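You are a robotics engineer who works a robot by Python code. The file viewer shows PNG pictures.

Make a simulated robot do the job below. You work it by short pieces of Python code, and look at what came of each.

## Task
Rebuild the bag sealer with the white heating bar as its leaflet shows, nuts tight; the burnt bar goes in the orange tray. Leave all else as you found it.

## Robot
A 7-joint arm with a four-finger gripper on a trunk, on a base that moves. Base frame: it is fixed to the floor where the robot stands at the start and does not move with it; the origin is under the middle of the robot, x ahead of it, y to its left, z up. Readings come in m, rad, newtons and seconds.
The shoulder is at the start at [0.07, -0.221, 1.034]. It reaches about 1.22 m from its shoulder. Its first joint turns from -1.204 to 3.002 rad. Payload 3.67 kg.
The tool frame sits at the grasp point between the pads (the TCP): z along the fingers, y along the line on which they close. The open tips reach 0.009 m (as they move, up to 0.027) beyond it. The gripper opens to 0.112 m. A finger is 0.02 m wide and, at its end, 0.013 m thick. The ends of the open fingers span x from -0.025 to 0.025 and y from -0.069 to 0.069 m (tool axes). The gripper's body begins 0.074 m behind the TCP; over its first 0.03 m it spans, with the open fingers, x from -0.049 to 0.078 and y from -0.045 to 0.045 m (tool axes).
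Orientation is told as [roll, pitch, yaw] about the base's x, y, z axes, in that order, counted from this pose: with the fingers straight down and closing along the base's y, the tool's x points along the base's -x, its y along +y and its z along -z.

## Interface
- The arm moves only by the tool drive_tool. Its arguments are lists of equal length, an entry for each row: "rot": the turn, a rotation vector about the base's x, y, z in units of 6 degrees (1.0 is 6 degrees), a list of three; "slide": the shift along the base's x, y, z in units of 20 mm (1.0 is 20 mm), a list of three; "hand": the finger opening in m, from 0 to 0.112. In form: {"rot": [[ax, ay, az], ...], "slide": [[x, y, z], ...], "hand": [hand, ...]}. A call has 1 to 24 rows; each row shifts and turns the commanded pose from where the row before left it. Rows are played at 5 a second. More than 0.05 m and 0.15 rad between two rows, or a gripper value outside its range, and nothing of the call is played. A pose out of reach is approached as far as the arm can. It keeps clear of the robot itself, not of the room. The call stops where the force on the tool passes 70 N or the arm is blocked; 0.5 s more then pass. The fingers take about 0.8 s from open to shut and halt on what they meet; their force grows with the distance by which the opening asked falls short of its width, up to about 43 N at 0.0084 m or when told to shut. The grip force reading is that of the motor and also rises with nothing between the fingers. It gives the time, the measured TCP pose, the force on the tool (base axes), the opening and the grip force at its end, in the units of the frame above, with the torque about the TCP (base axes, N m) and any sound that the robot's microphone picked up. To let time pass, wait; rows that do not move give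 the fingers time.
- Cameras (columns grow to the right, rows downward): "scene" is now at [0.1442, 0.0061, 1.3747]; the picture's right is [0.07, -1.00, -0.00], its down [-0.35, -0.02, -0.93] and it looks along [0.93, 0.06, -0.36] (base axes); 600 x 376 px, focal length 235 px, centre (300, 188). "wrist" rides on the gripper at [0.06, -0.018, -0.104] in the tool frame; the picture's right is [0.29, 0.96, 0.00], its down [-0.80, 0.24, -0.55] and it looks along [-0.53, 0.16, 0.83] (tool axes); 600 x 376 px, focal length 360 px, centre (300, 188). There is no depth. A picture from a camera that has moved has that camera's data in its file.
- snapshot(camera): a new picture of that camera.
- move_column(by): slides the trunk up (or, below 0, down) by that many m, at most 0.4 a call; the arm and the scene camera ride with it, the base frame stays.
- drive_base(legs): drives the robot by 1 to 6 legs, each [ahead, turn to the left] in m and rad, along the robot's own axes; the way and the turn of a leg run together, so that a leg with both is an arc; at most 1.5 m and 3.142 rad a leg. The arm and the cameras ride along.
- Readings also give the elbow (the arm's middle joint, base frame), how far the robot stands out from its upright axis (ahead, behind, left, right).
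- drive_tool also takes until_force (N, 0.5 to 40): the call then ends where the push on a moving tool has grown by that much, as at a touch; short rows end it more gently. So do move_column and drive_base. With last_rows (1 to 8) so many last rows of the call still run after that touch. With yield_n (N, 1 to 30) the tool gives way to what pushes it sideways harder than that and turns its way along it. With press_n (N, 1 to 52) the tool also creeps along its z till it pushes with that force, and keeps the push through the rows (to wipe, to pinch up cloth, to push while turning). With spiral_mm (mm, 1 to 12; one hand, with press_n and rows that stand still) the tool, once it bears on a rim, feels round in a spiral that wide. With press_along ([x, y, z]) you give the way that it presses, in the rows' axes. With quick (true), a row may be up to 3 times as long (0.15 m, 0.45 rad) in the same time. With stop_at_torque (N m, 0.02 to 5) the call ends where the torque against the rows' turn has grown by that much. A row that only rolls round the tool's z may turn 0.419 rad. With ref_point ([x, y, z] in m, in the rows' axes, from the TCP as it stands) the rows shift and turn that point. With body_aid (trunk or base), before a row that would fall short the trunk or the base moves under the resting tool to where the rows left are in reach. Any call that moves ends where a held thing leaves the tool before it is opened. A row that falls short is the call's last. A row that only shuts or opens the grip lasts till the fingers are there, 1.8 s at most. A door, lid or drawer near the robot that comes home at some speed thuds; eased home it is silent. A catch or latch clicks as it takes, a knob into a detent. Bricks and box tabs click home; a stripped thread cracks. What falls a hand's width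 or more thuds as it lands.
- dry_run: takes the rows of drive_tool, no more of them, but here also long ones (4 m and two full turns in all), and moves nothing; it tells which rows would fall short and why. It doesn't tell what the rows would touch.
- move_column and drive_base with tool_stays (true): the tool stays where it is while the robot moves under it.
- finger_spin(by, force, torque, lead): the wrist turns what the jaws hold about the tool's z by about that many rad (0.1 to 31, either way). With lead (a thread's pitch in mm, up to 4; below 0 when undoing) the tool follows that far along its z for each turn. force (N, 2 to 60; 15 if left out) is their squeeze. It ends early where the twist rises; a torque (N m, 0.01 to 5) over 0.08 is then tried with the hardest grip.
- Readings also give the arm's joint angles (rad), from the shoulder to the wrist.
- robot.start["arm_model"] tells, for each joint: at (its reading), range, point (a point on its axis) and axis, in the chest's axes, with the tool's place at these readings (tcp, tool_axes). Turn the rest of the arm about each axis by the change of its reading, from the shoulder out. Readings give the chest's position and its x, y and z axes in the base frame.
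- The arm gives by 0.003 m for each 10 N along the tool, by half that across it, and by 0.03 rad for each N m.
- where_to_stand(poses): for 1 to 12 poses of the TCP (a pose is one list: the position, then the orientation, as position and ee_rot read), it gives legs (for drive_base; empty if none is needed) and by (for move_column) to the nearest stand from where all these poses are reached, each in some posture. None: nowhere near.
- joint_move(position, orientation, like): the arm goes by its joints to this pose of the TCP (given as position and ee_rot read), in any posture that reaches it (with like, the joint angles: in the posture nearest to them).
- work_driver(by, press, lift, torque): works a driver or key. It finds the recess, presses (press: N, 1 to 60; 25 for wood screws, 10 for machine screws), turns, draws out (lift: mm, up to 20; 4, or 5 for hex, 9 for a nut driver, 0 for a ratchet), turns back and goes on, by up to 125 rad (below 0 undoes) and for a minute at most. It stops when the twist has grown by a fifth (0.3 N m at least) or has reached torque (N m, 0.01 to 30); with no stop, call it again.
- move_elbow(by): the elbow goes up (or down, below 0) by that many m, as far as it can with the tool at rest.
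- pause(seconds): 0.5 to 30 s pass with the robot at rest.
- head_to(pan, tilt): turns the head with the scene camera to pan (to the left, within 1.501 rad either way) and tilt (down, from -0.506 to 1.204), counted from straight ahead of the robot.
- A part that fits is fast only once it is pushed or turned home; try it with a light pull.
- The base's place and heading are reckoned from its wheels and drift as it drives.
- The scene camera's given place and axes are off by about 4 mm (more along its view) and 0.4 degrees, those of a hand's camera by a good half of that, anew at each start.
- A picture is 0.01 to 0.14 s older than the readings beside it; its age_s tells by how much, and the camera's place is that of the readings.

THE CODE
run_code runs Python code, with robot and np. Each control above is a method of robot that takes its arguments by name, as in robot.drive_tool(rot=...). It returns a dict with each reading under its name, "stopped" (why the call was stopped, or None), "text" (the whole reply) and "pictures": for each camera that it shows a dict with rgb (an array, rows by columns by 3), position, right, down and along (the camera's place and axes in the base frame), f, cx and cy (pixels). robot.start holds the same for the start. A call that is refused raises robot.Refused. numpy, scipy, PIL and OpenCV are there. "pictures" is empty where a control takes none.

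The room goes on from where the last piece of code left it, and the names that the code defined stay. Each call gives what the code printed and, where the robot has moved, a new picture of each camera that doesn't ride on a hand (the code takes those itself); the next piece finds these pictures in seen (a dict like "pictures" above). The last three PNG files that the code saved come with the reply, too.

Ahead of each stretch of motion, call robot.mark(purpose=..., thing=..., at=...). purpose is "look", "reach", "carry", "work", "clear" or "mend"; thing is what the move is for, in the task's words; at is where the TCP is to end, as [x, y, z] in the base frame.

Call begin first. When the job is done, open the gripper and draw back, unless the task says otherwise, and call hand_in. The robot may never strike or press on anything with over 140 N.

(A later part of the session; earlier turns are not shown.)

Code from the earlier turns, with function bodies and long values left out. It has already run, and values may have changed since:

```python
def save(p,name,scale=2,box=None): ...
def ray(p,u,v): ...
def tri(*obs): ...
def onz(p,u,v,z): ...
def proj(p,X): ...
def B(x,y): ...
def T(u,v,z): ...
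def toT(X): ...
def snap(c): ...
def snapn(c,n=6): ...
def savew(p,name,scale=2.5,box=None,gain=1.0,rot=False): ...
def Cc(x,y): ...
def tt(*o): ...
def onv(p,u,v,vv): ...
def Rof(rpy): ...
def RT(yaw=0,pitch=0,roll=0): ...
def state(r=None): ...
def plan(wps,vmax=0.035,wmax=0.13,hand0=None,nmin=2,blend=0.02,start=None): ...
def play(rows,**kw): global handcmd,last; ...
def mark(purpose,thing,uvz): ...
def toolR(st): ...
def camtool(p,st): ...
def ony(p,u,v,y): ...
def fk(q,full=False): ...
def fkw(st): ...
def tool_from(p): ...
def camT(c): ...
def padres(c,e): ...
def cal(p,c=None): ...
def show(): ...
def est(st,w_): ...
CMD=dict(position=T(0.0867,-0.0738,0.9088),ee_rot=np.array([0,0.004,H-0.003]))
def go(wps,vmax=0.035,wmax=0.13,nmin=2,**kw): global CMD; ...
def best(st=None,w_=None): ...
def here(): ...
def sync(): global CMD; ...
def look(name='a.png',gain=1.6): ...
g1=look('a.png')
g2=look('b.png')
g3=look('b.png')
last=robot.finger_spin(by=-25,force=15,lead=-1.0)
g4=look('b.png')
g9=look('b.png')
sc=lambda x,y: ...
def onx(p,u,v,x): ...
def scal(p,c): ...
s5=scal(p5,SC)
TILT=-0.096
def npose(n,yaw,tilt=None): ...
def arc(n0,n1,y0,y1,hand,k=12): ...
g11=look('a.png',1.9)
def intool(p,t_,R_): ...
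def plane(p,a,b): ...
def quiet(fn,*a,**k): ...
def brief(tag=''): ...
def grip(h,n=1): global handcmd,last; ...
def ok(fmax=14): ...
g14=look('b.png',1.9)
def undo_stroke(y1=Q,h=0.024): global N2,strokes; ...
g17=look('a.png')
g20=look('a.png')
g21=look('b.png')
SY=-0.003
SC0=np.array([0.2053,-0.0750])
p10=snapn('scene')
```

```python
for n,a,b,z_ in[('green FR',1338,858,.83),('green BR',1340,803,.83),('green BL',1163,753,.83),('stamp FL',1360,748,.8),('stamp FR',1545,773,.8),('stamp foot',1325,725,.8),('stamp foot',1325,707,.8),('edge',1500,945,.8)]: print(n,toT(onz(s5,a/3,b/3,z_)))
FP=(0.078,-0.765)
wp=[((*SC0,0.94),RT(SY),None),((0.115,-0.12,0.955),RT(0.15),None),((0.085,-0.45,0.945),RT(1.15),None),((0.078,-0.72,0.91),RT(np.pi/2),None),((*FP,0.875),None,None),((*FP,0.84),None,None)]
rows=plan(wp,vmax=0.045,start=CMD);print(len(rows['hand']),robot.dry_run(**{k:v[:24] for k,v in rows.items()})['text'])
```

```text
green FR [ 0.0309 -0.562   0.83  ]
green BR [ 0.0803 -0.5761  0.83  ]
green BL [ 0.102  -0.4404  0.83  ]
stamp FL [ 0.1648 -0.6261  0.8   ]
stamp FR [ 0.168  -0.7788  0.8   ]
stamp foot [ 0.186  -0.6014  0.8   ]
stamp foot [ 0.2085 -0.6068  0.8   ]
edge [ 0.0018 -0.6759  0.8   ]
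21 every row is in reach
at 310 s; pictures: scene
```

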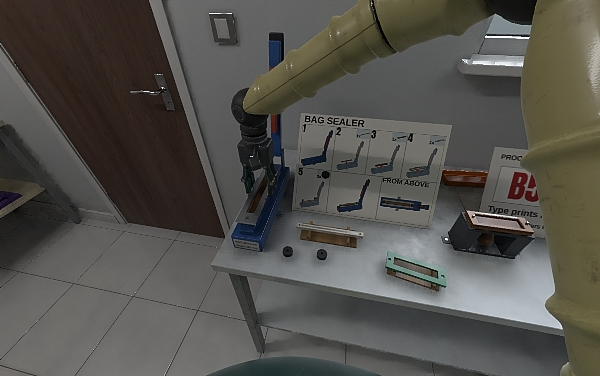

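```python
go(wp,vmax=0.042)
g25=look('a.png')
go([((*FP,0.822),None,None)],vmax=0.002,until_force=3)
g26=look('b.png'); FPz=toT(g26['t'])[2]
```

```text
t 315.1 uvz [ 0.0794 -0.7651  0.8406] rpy [-0.002  0.001  1.575] F [-0.5 -0.4 -1.3] Tq [0.0, 0.03, 0.0] w 0.0542 gf 42.4 stop None
    ['joint angles: [2.639, 1.534, 0.545, 2.255, -1.522, -1.583, -0.876]', "joints allow a turn about the tool's z of: [3.84, -2.094]"]
    true uvz [ 0.0789 -0.7655  0.8403] rpy [-0.0018  0.001   1.573 ]
t 317.9 uvz [ 0.079  -0.7657  0.8259] rpy [-0.002  0.001  1.575] F [ 0.5 -0.3 -1. ] Tq [0.03, -0.04, 0.03] w 0.0542 gf 42.7 stop stopped in row 11: the force on the tool changed by as much as was asked; the commanded pose now lies on the row's line, as far along as the tool got
    ['joint angles: [2.621, 1.532, 0.529, 2.257, -1.541, -1.557, -0.874]', "joints allow a turn about the tool's z of: [3.84, -2.094]", "stopped in row 11: the force on the tool changed by as much as was asked; the commanded pose now lies on the row's line, as far along as the tool got"]
    true uvz [ 0.0788 -0.7652  0.8262] rpy [-0.0008  0.001   1.5724]
at 318 s; pictures: scene, a.png, b.png
```

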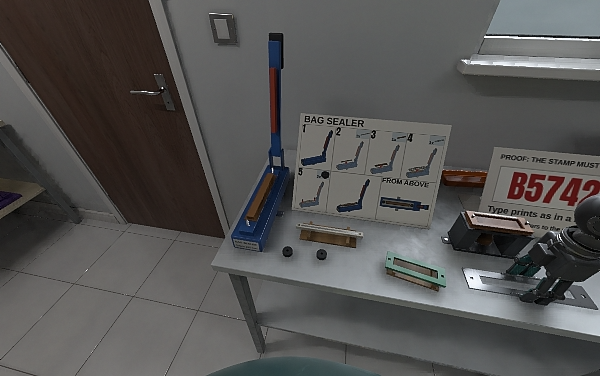

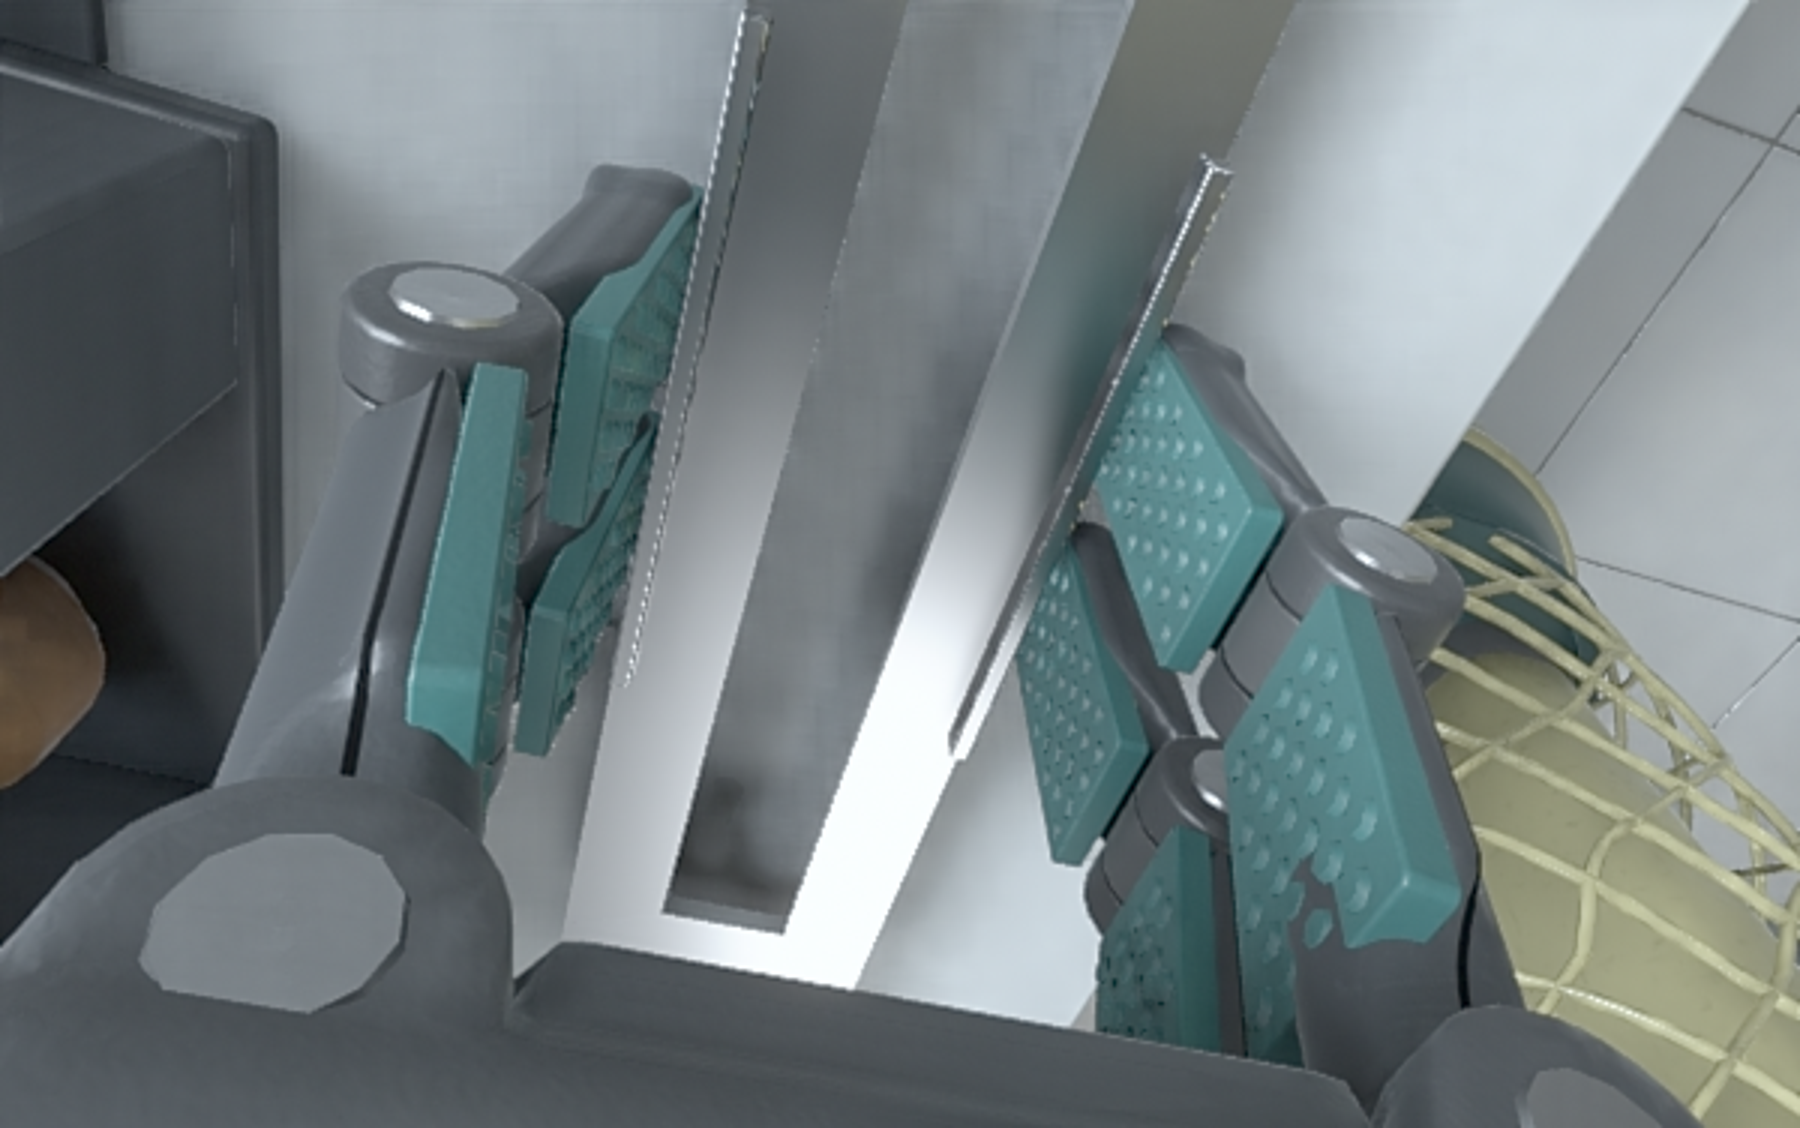

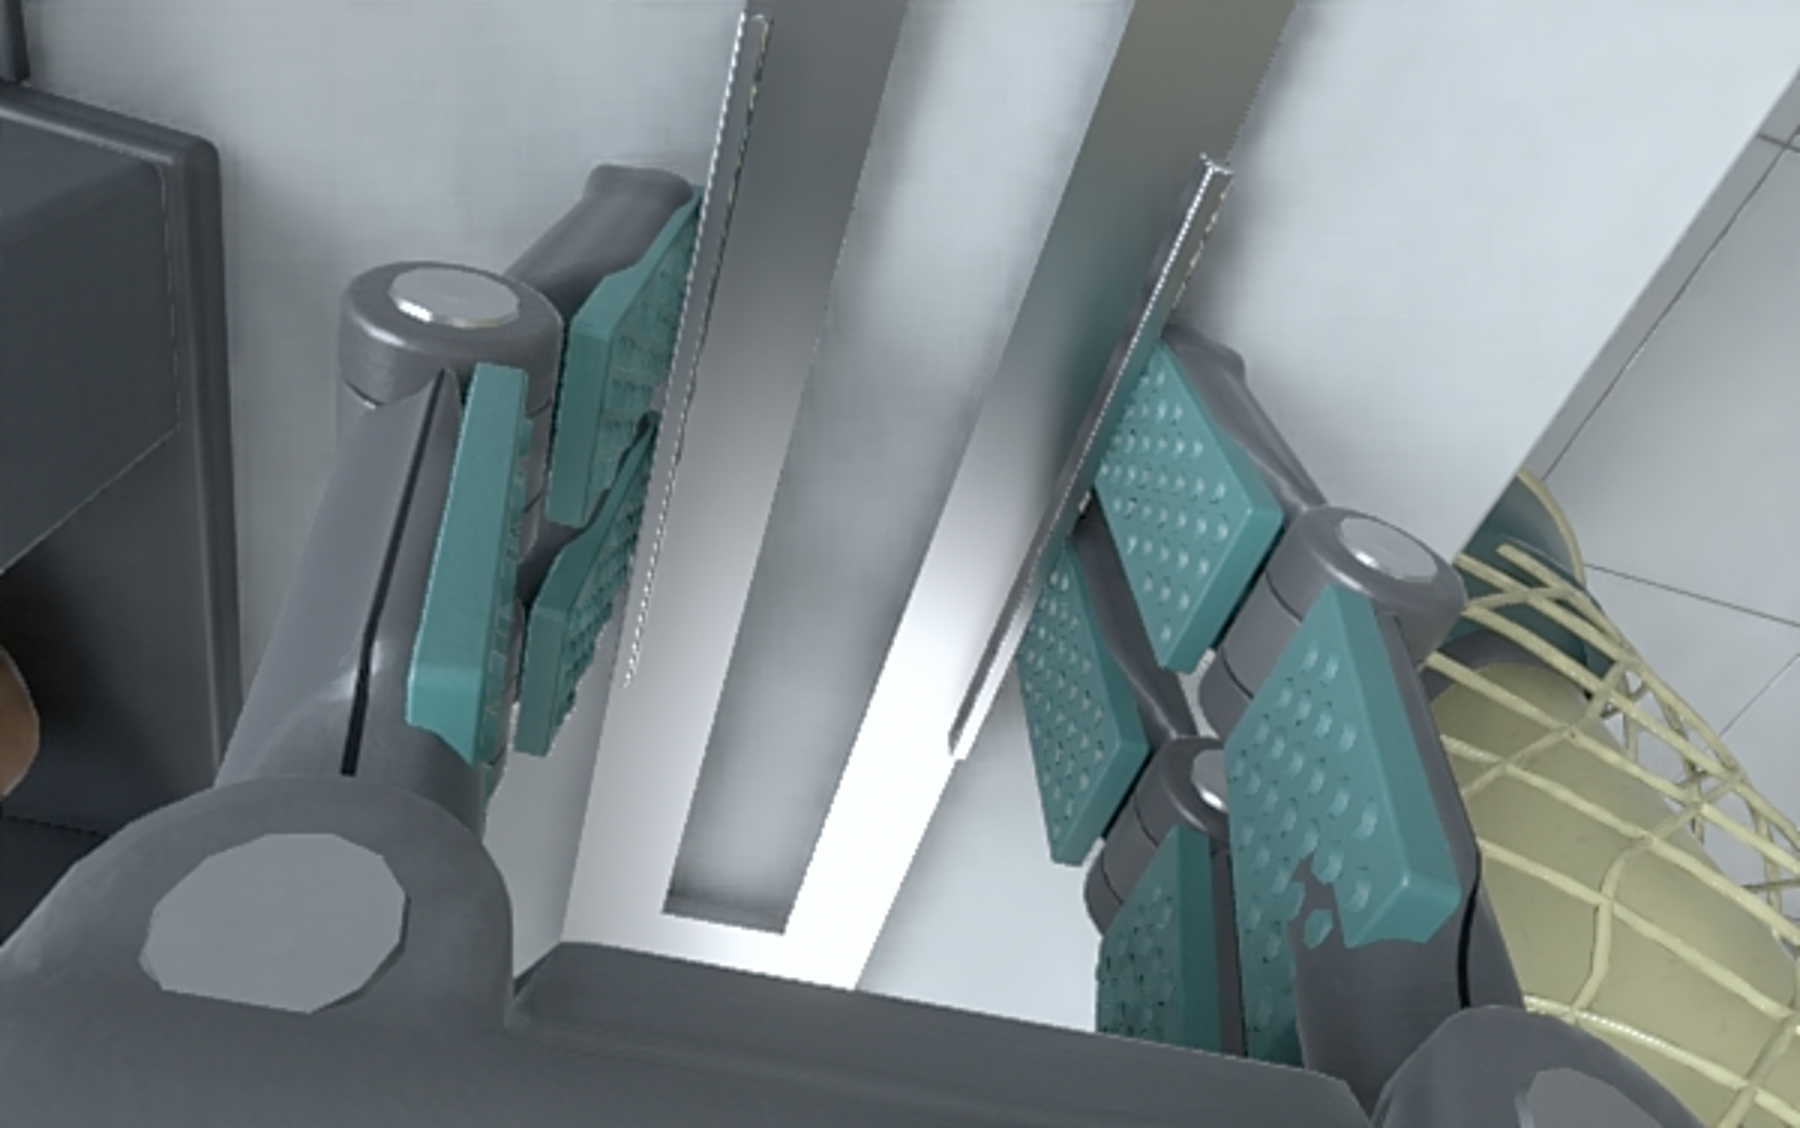

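```python
print(toT(last['elbow']))
mark('clear','clamp frame',(*FP,0.89))
grip(0.068)
g27=look(None)
go([((*FP,0.885),RT(np.pi/2),0.068)])
mark('reach','brown cover',(*SC0,0.899))
go([((0.08,-0.68,0.94),RT(1.5),0.06),((0.10,-0.35,0.96),RT(1.1),0.06),((0.135,-0.13,0.96),RT(0.6),0.06)],vmax=0.042)
g28=look('a.png');print(toT(last['elbow']))
go([((*SC0,0.925),RT(SY),0.045)])
g29=look('b.png');print(toT(last['elbow']))
```

```text
[-0.3122 -1.0444  1.056 ]
t 319.8 uvz [ 0.0782 -0.7665  0.886 ] rpy [-0.002  0.001  1.575] F [ 0.2 -0.2  0.7] Tq [0.04, 0.03, -0.01] w 0.0684 gf 0.0 stop None
    ['joint angles: [2.693, 1.524, 0.59, 2.246, -1.45, -1.653, -0.876]', "joints allow a turn about the tool's z of: [3.84, -2.094]"]
    true uvz [ 0.0778 -0.7657  0.8859] rpy [-0.0017 -0.0001  1.5726]
t 324.6 uvz [ 0.1352 -0.1307  0.9604] rpy [-0.002  0.002  0.602] F [-0.1 -0.6 -0.3] Tq [-0.01, 0.02, -0.03] w 0.0606 gf 0.0 stop None
    ['joint angles: [2.384, 0.084, 1.038, 1.887, -0.806, -1.045, 0.744]', "joints allow a turn about the tool's z of: [2.269, -4.014]"]
    true uvz [ 0.1351 -0.1312  0.9599] rpy [-0.0023  0.0039  0.6022]
[ 0.0149 -0.5389  1.4045]
t 326.4 uvz [ 0.2037 -0.0759  0.9243] rpy [0.001 0.002 0.   ] F [ 0.  -0.1  0.2] Tq [0.02, 0.03, 0.03] w 0.0448 gf 0.1 stop None
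    ['joint angles: [2.363, -0.094, 0.906, 1.669, -0.658, -0.986, 1.171]', "joints allow a turn about the tool's z of: [1.047, -4.538]"]
    true uvz [ 0.2037 -0.0764  0.9243] rpy [ 0.0002  0.0025 -0.0001]
[ 0.0243 -0.4528  1.3872]
at 326 s; pictures: scene, a.png, b.png
```

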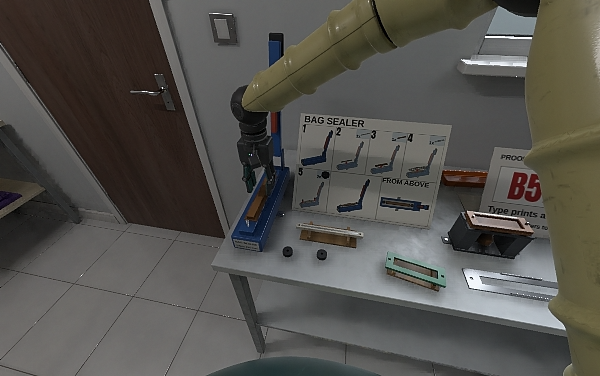

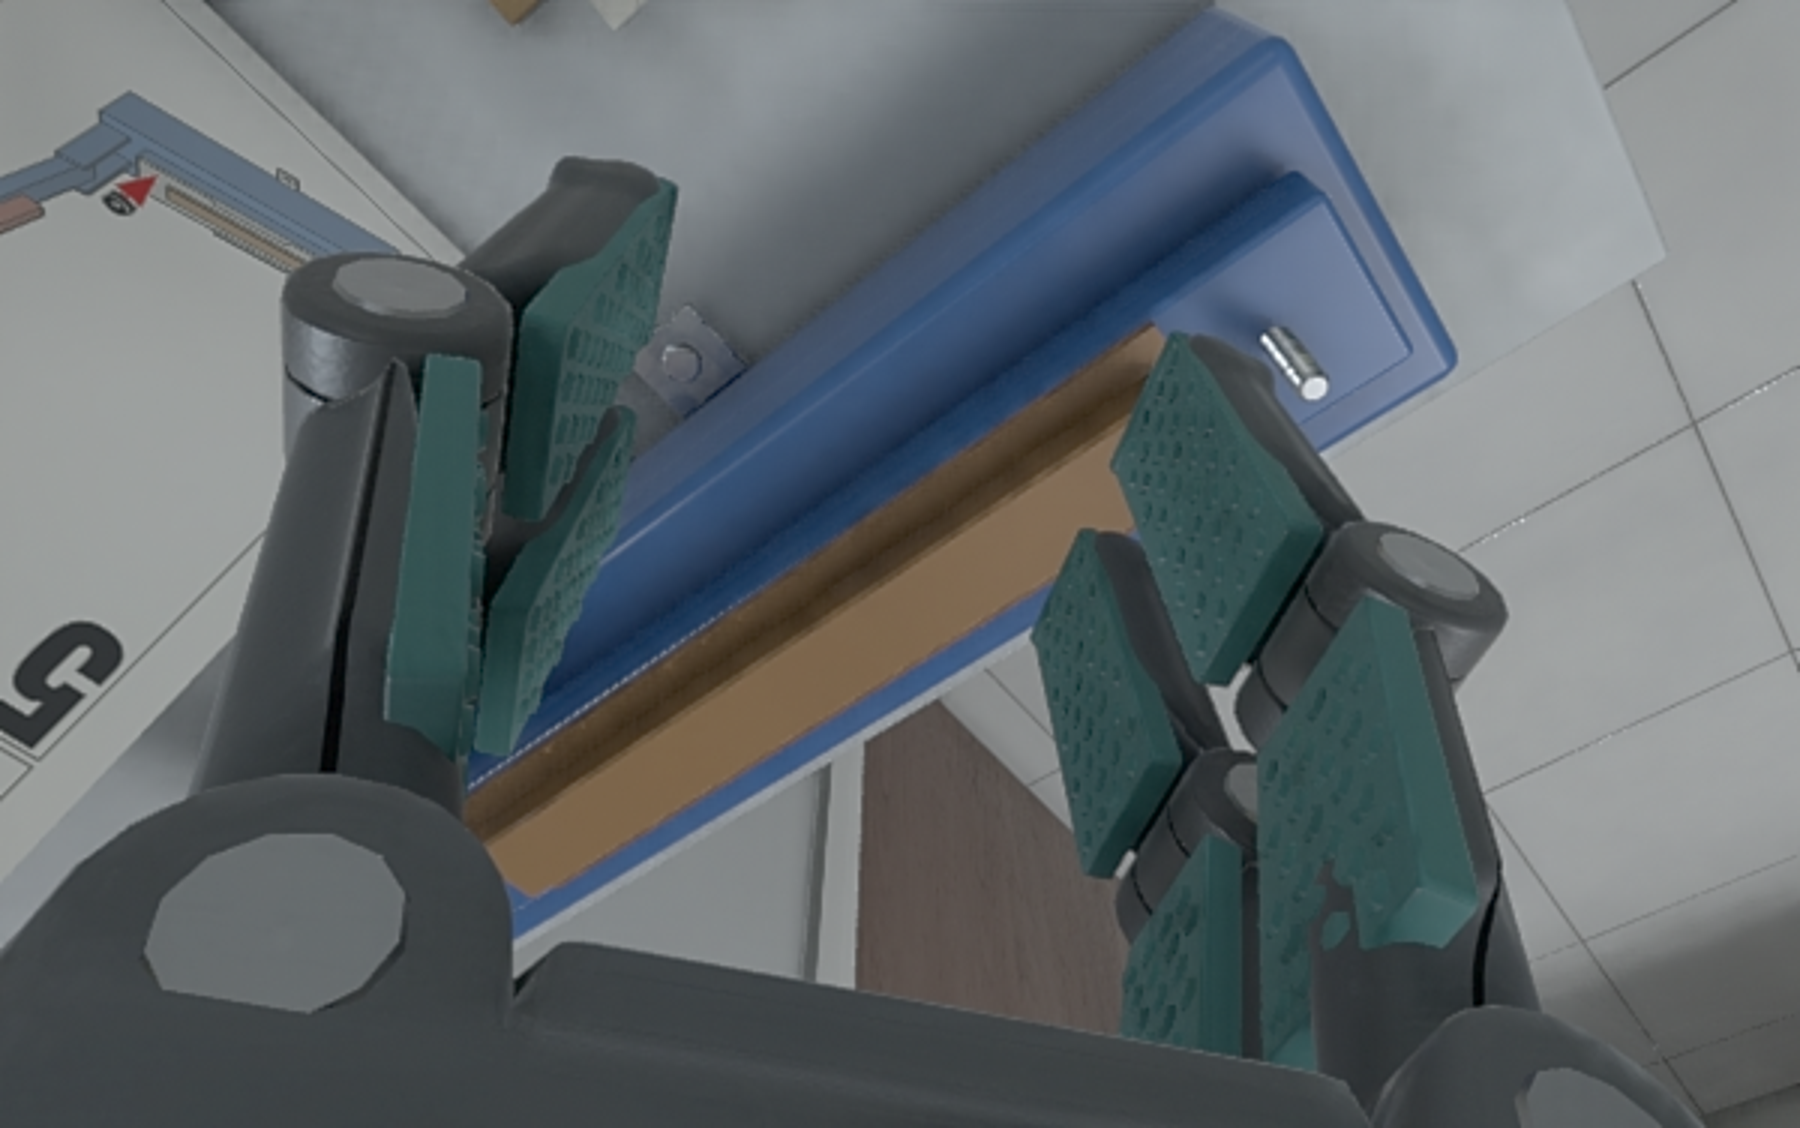

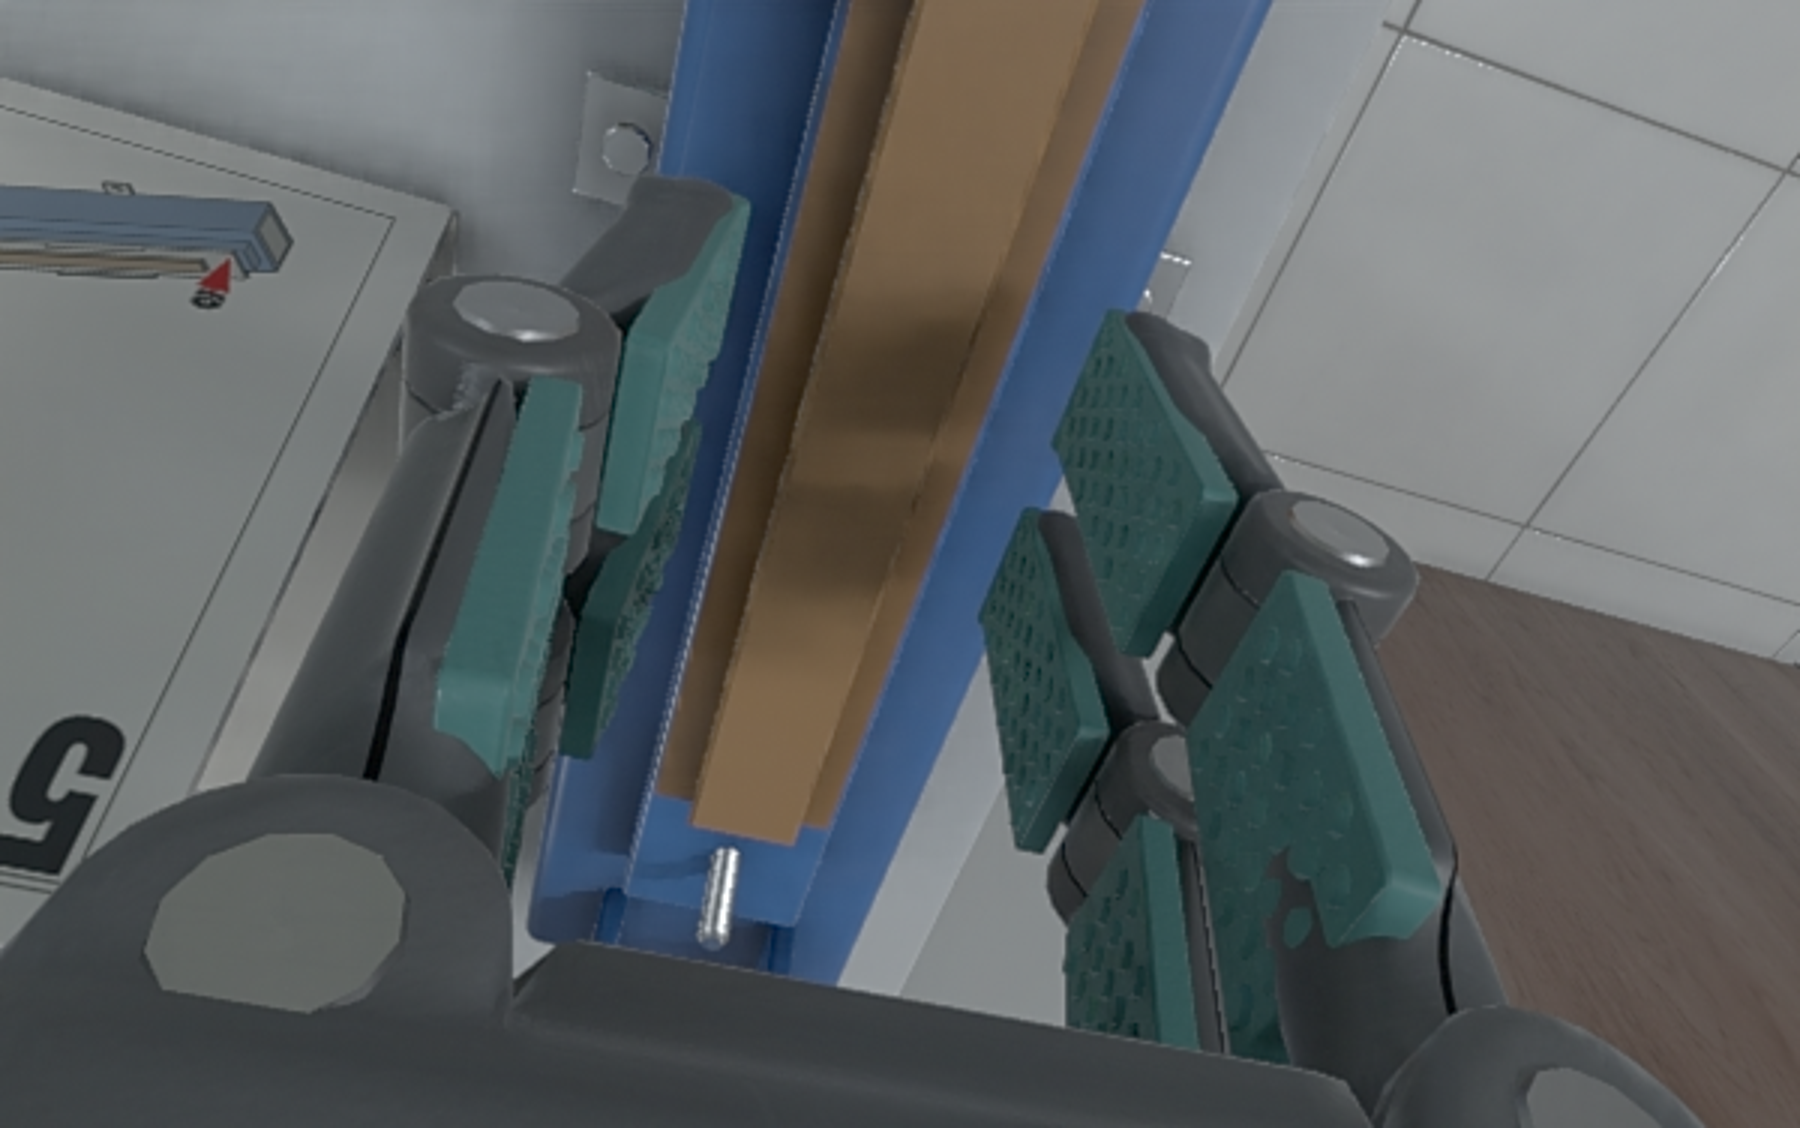

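```python
print(tt((g28,1313/3,386/3),(g20,1054/3,180/3)), toT(onz(g29,656/3,793/3,.872)),toT(onz(g29,827/3,829/3,.872)),toT(onz(g29,693/3,825/3,.882)),toT(onz(g29,795/3,845/3,.882)),toT(onz(g28,1153/3,323/3,.870)))
go([((*SC0,0.9008),RT(SY-0.002),0.033)],vmax=0.012)
g30=look(None)
grip(0.014,2);state()
g31=look('a.png')
CP=(0.155,-0.502)
mark('carry','brown cover',(*CP,0.83))
go([((*SC0,0.915),None,None)],vmax=0.004,until_force=8)
g32=look('b.png'); p11=snapn('scene'); savew(p11,'c.png',9,(205,130,350,270),1.6)
```

```text
(array([ 0.0848, -0.0761,  0.892 ]), array([0.0003, 0.0003])) [ 0.3059 -0.0935  0.872 ] [ 0.3061 -0.0581  0.872 ] [ 0.3017 -0.0852  0.882 ] [ 0.3016 -0.0652  0.882 ] [ 0.1015 -0.0928  0.87  ]
t 327.7 uvz [ 0.2042 -0.0755  0.9003] rpy [0.001 0.004 0.   ] F [0.8 0.5 0. ] Tq [0.04, 0.04, -0.01] w 0.0326 gf 0.1 stop None
    ['joint angles: [2.337, -0.105, 0.892, 1.676, -0.681, -0.956, 1.185]', "joints allow a turn about the tool's z of: [1.047, -4.538]"]
    true uvz [ 0.2036 -0.0757  0.9002] rpy [-0.      0.0037  0.001 ]
t 328.7 uvz [ 0.2048 -0.0756  0.9003] rpy [0.001 0.004 0.   ] F [ 0.1 -0.1  1. ] Tq [0.01, -0.02, 0.0] w 0.0212 gf 33.7 stop None
    ['mean force: [-0.25, 0.1, 0.66]', 'joint angles: [2.335, -0.105, 0.892, 1.674, -0.681, -0.956, 1.183]', "joints allow a turn about the tool's z of: [1.047, -4.538]"]
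t 330.3 uvz [ 0.2047 -0.0759  0.9148] rpy [0.001 0.004 0.   ] F [0.  0.2 0. ] Tq [0.02, 0.02, -0.02] w 0.0212 gf 33.6 stop None
    ['joint angles: [2.351, -0.098, 0.901, 1.67, -0.667, -0.976, 1.176]', "joints allow a turn about the tool's z of: [1.047, -4.538]"]
    true uvz [ 0.2041 -0.0756  0.9143] rpy [0.0005 0.0039 0.0007]
at 330 s; pictures: scene, a.png, b.png, c.png
```

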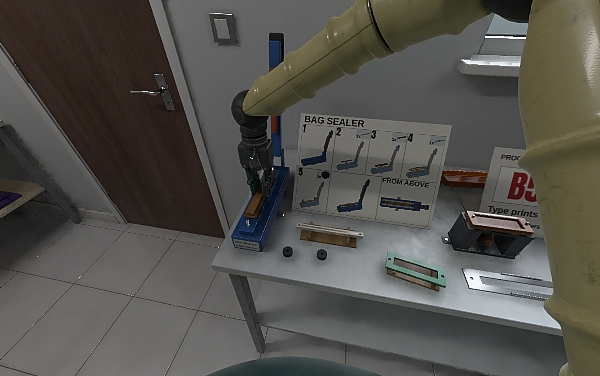

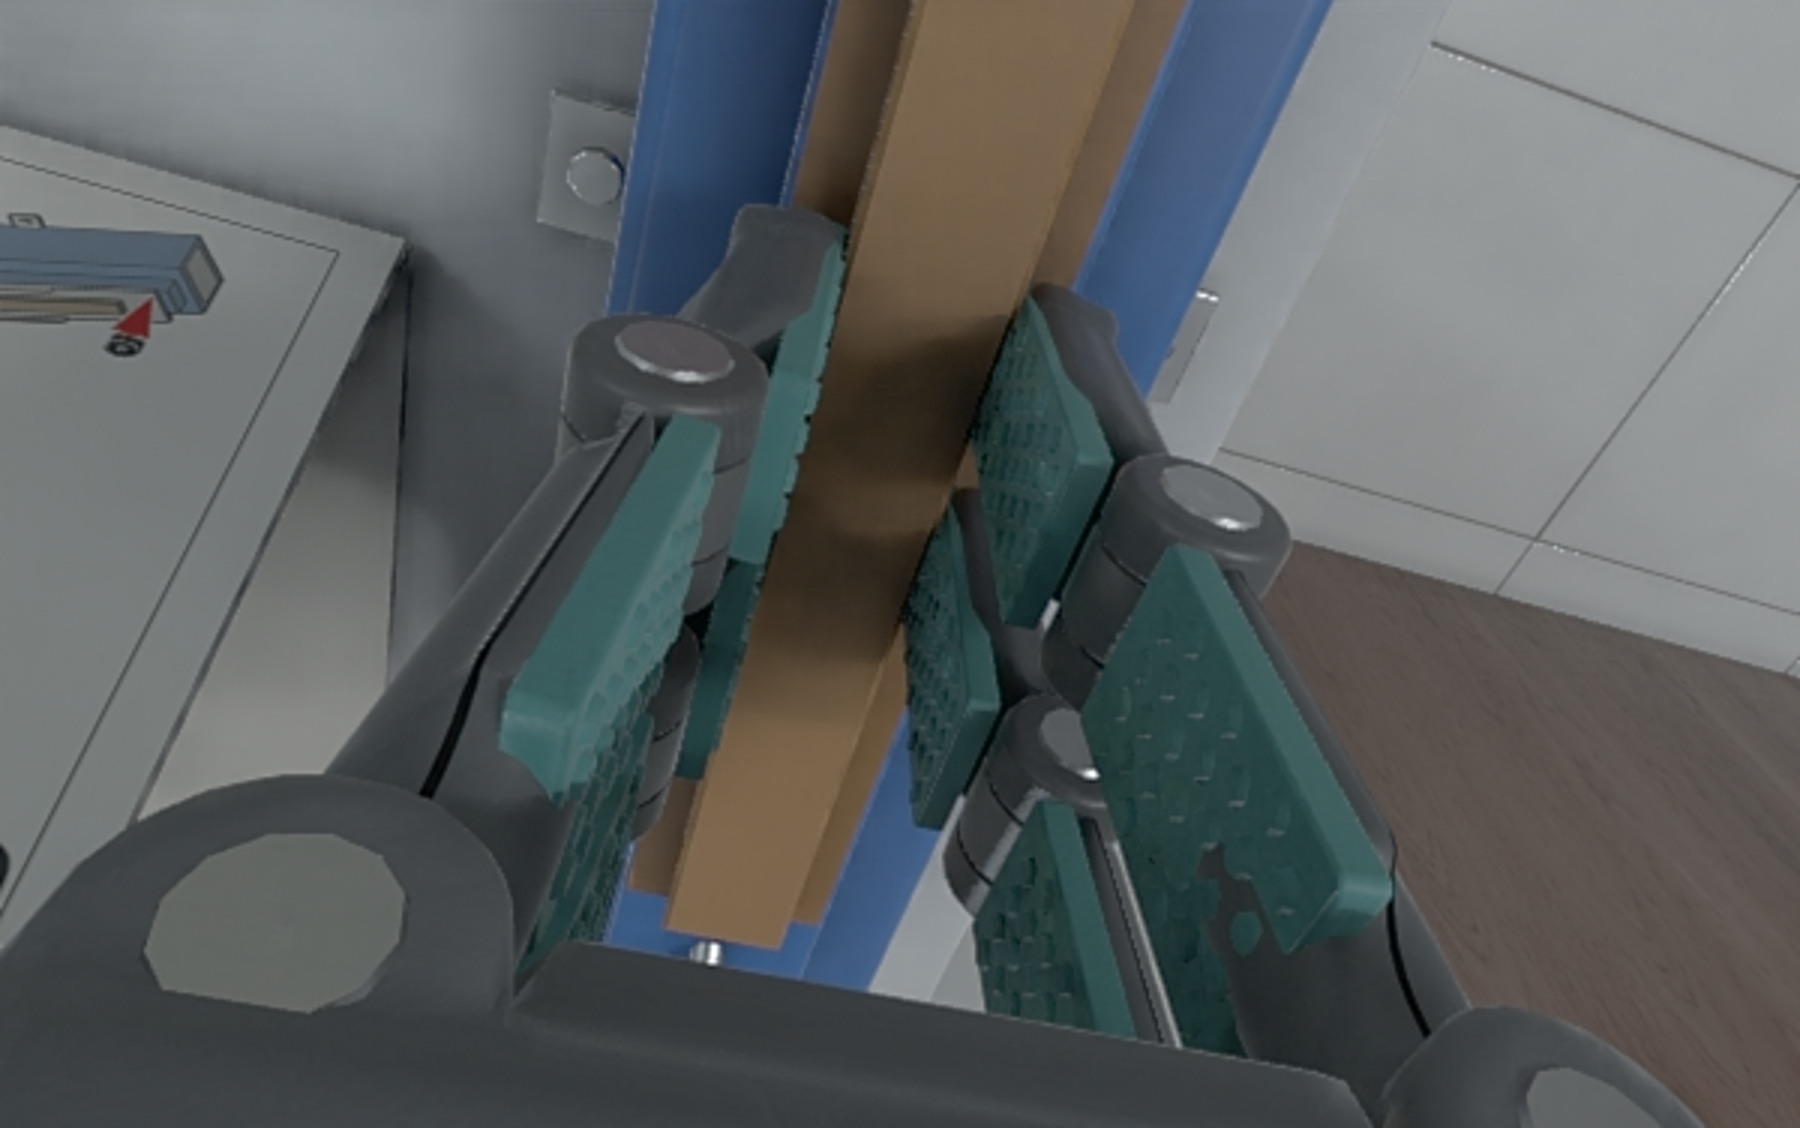

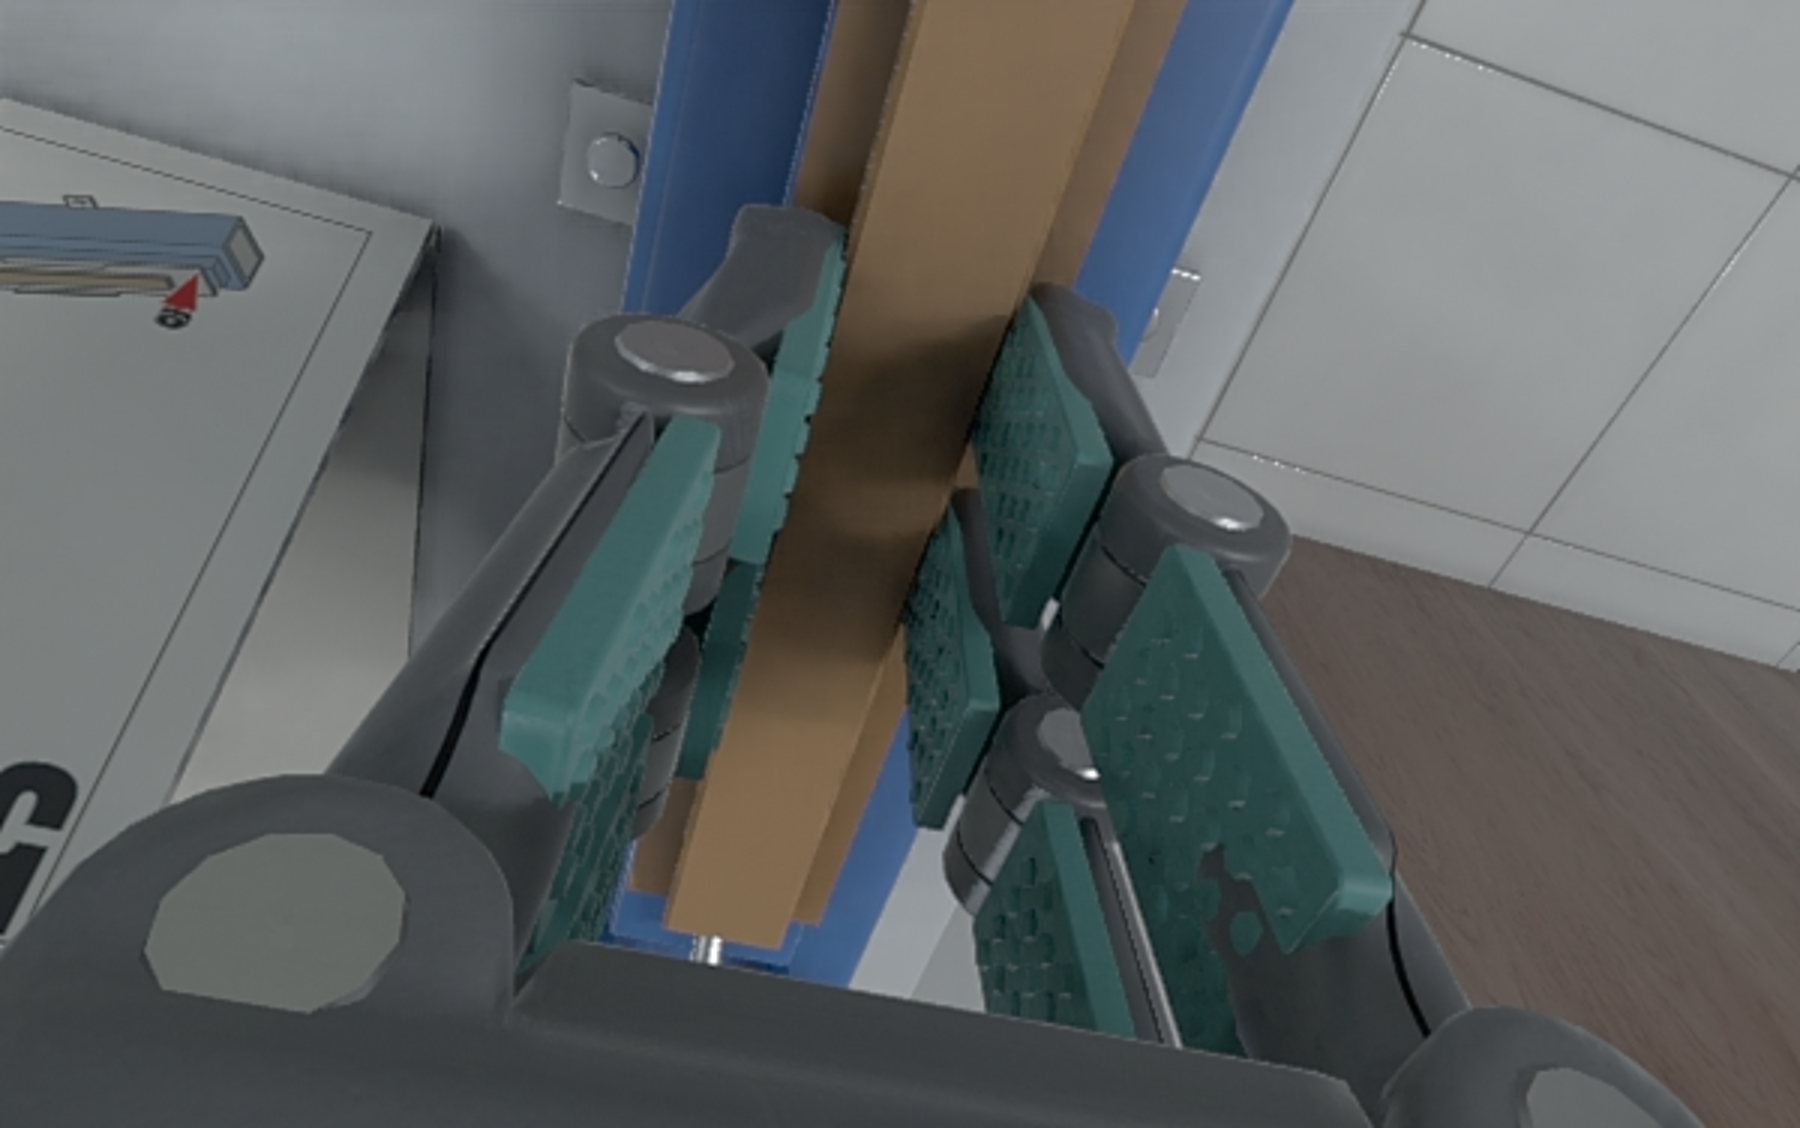

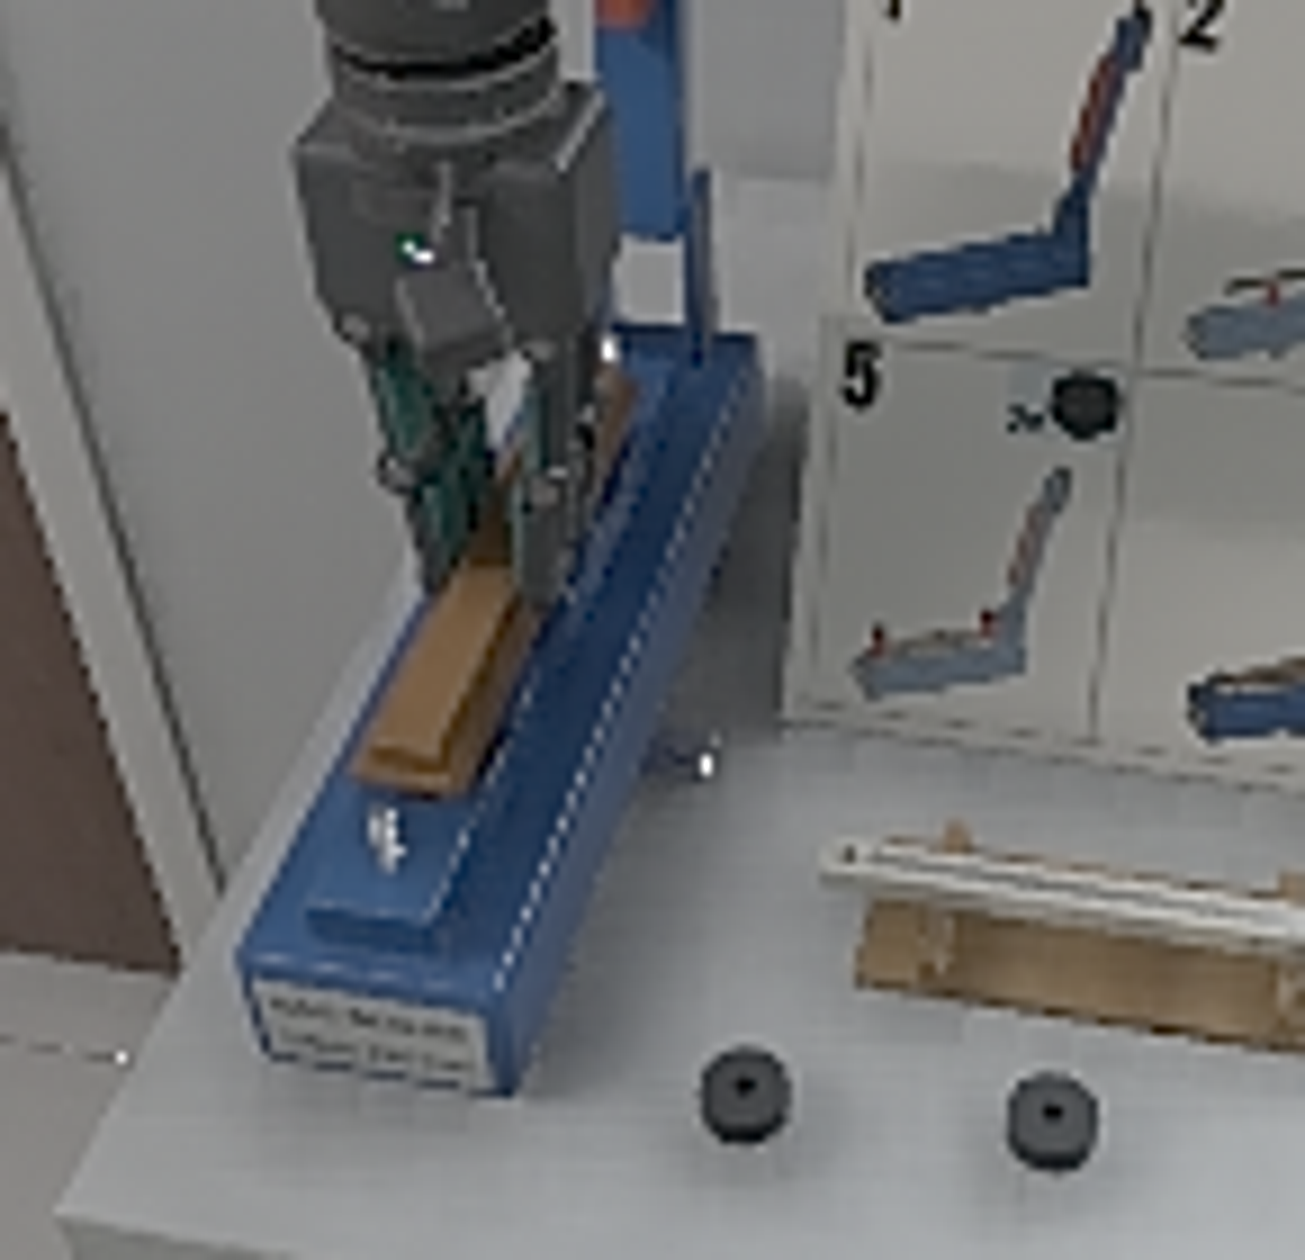

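```python
wp=[((*SC0,0.945),RT(SY),None),((0.145,-0.12,0.955),RT(0.25),None),((0.14,-0.35,0.94),RT(1.2),None),((0.155,-0.48,0.90),RT(np.pi/2),None),((*CP,0.872),None,None)]
go(wp,vmax=0.042)
g33=look('a.png'); p12=snapn('scene'); savew(p12,'c.png',6,(205,130,505,300),1.4);print(toT(last['elbow']))
```

```text
t 334.3 uvz [ 0.1559 -0.5018  0.8718] rpy [0.    0.001 1.574] F [-0.1  0.1 -0.4] Tq [0.0, -0.02, 0.02] w 0.0212 gf 33.4 stop None
    ['joint angles: [2.316, 0.822, 0.815, 2.213, -1.258, -1.171, -0.443]', "joints allow a turn about the tool's z of: [4.887, -2.618]"]
    true uvz [ 0.1554 -0.5022  0.8721] rpy [0.0004 0.0016 1.5733]
[-0.0669 -0.8923  1.2714]
at 334 s; pictures: scene, a.png, c.png
```

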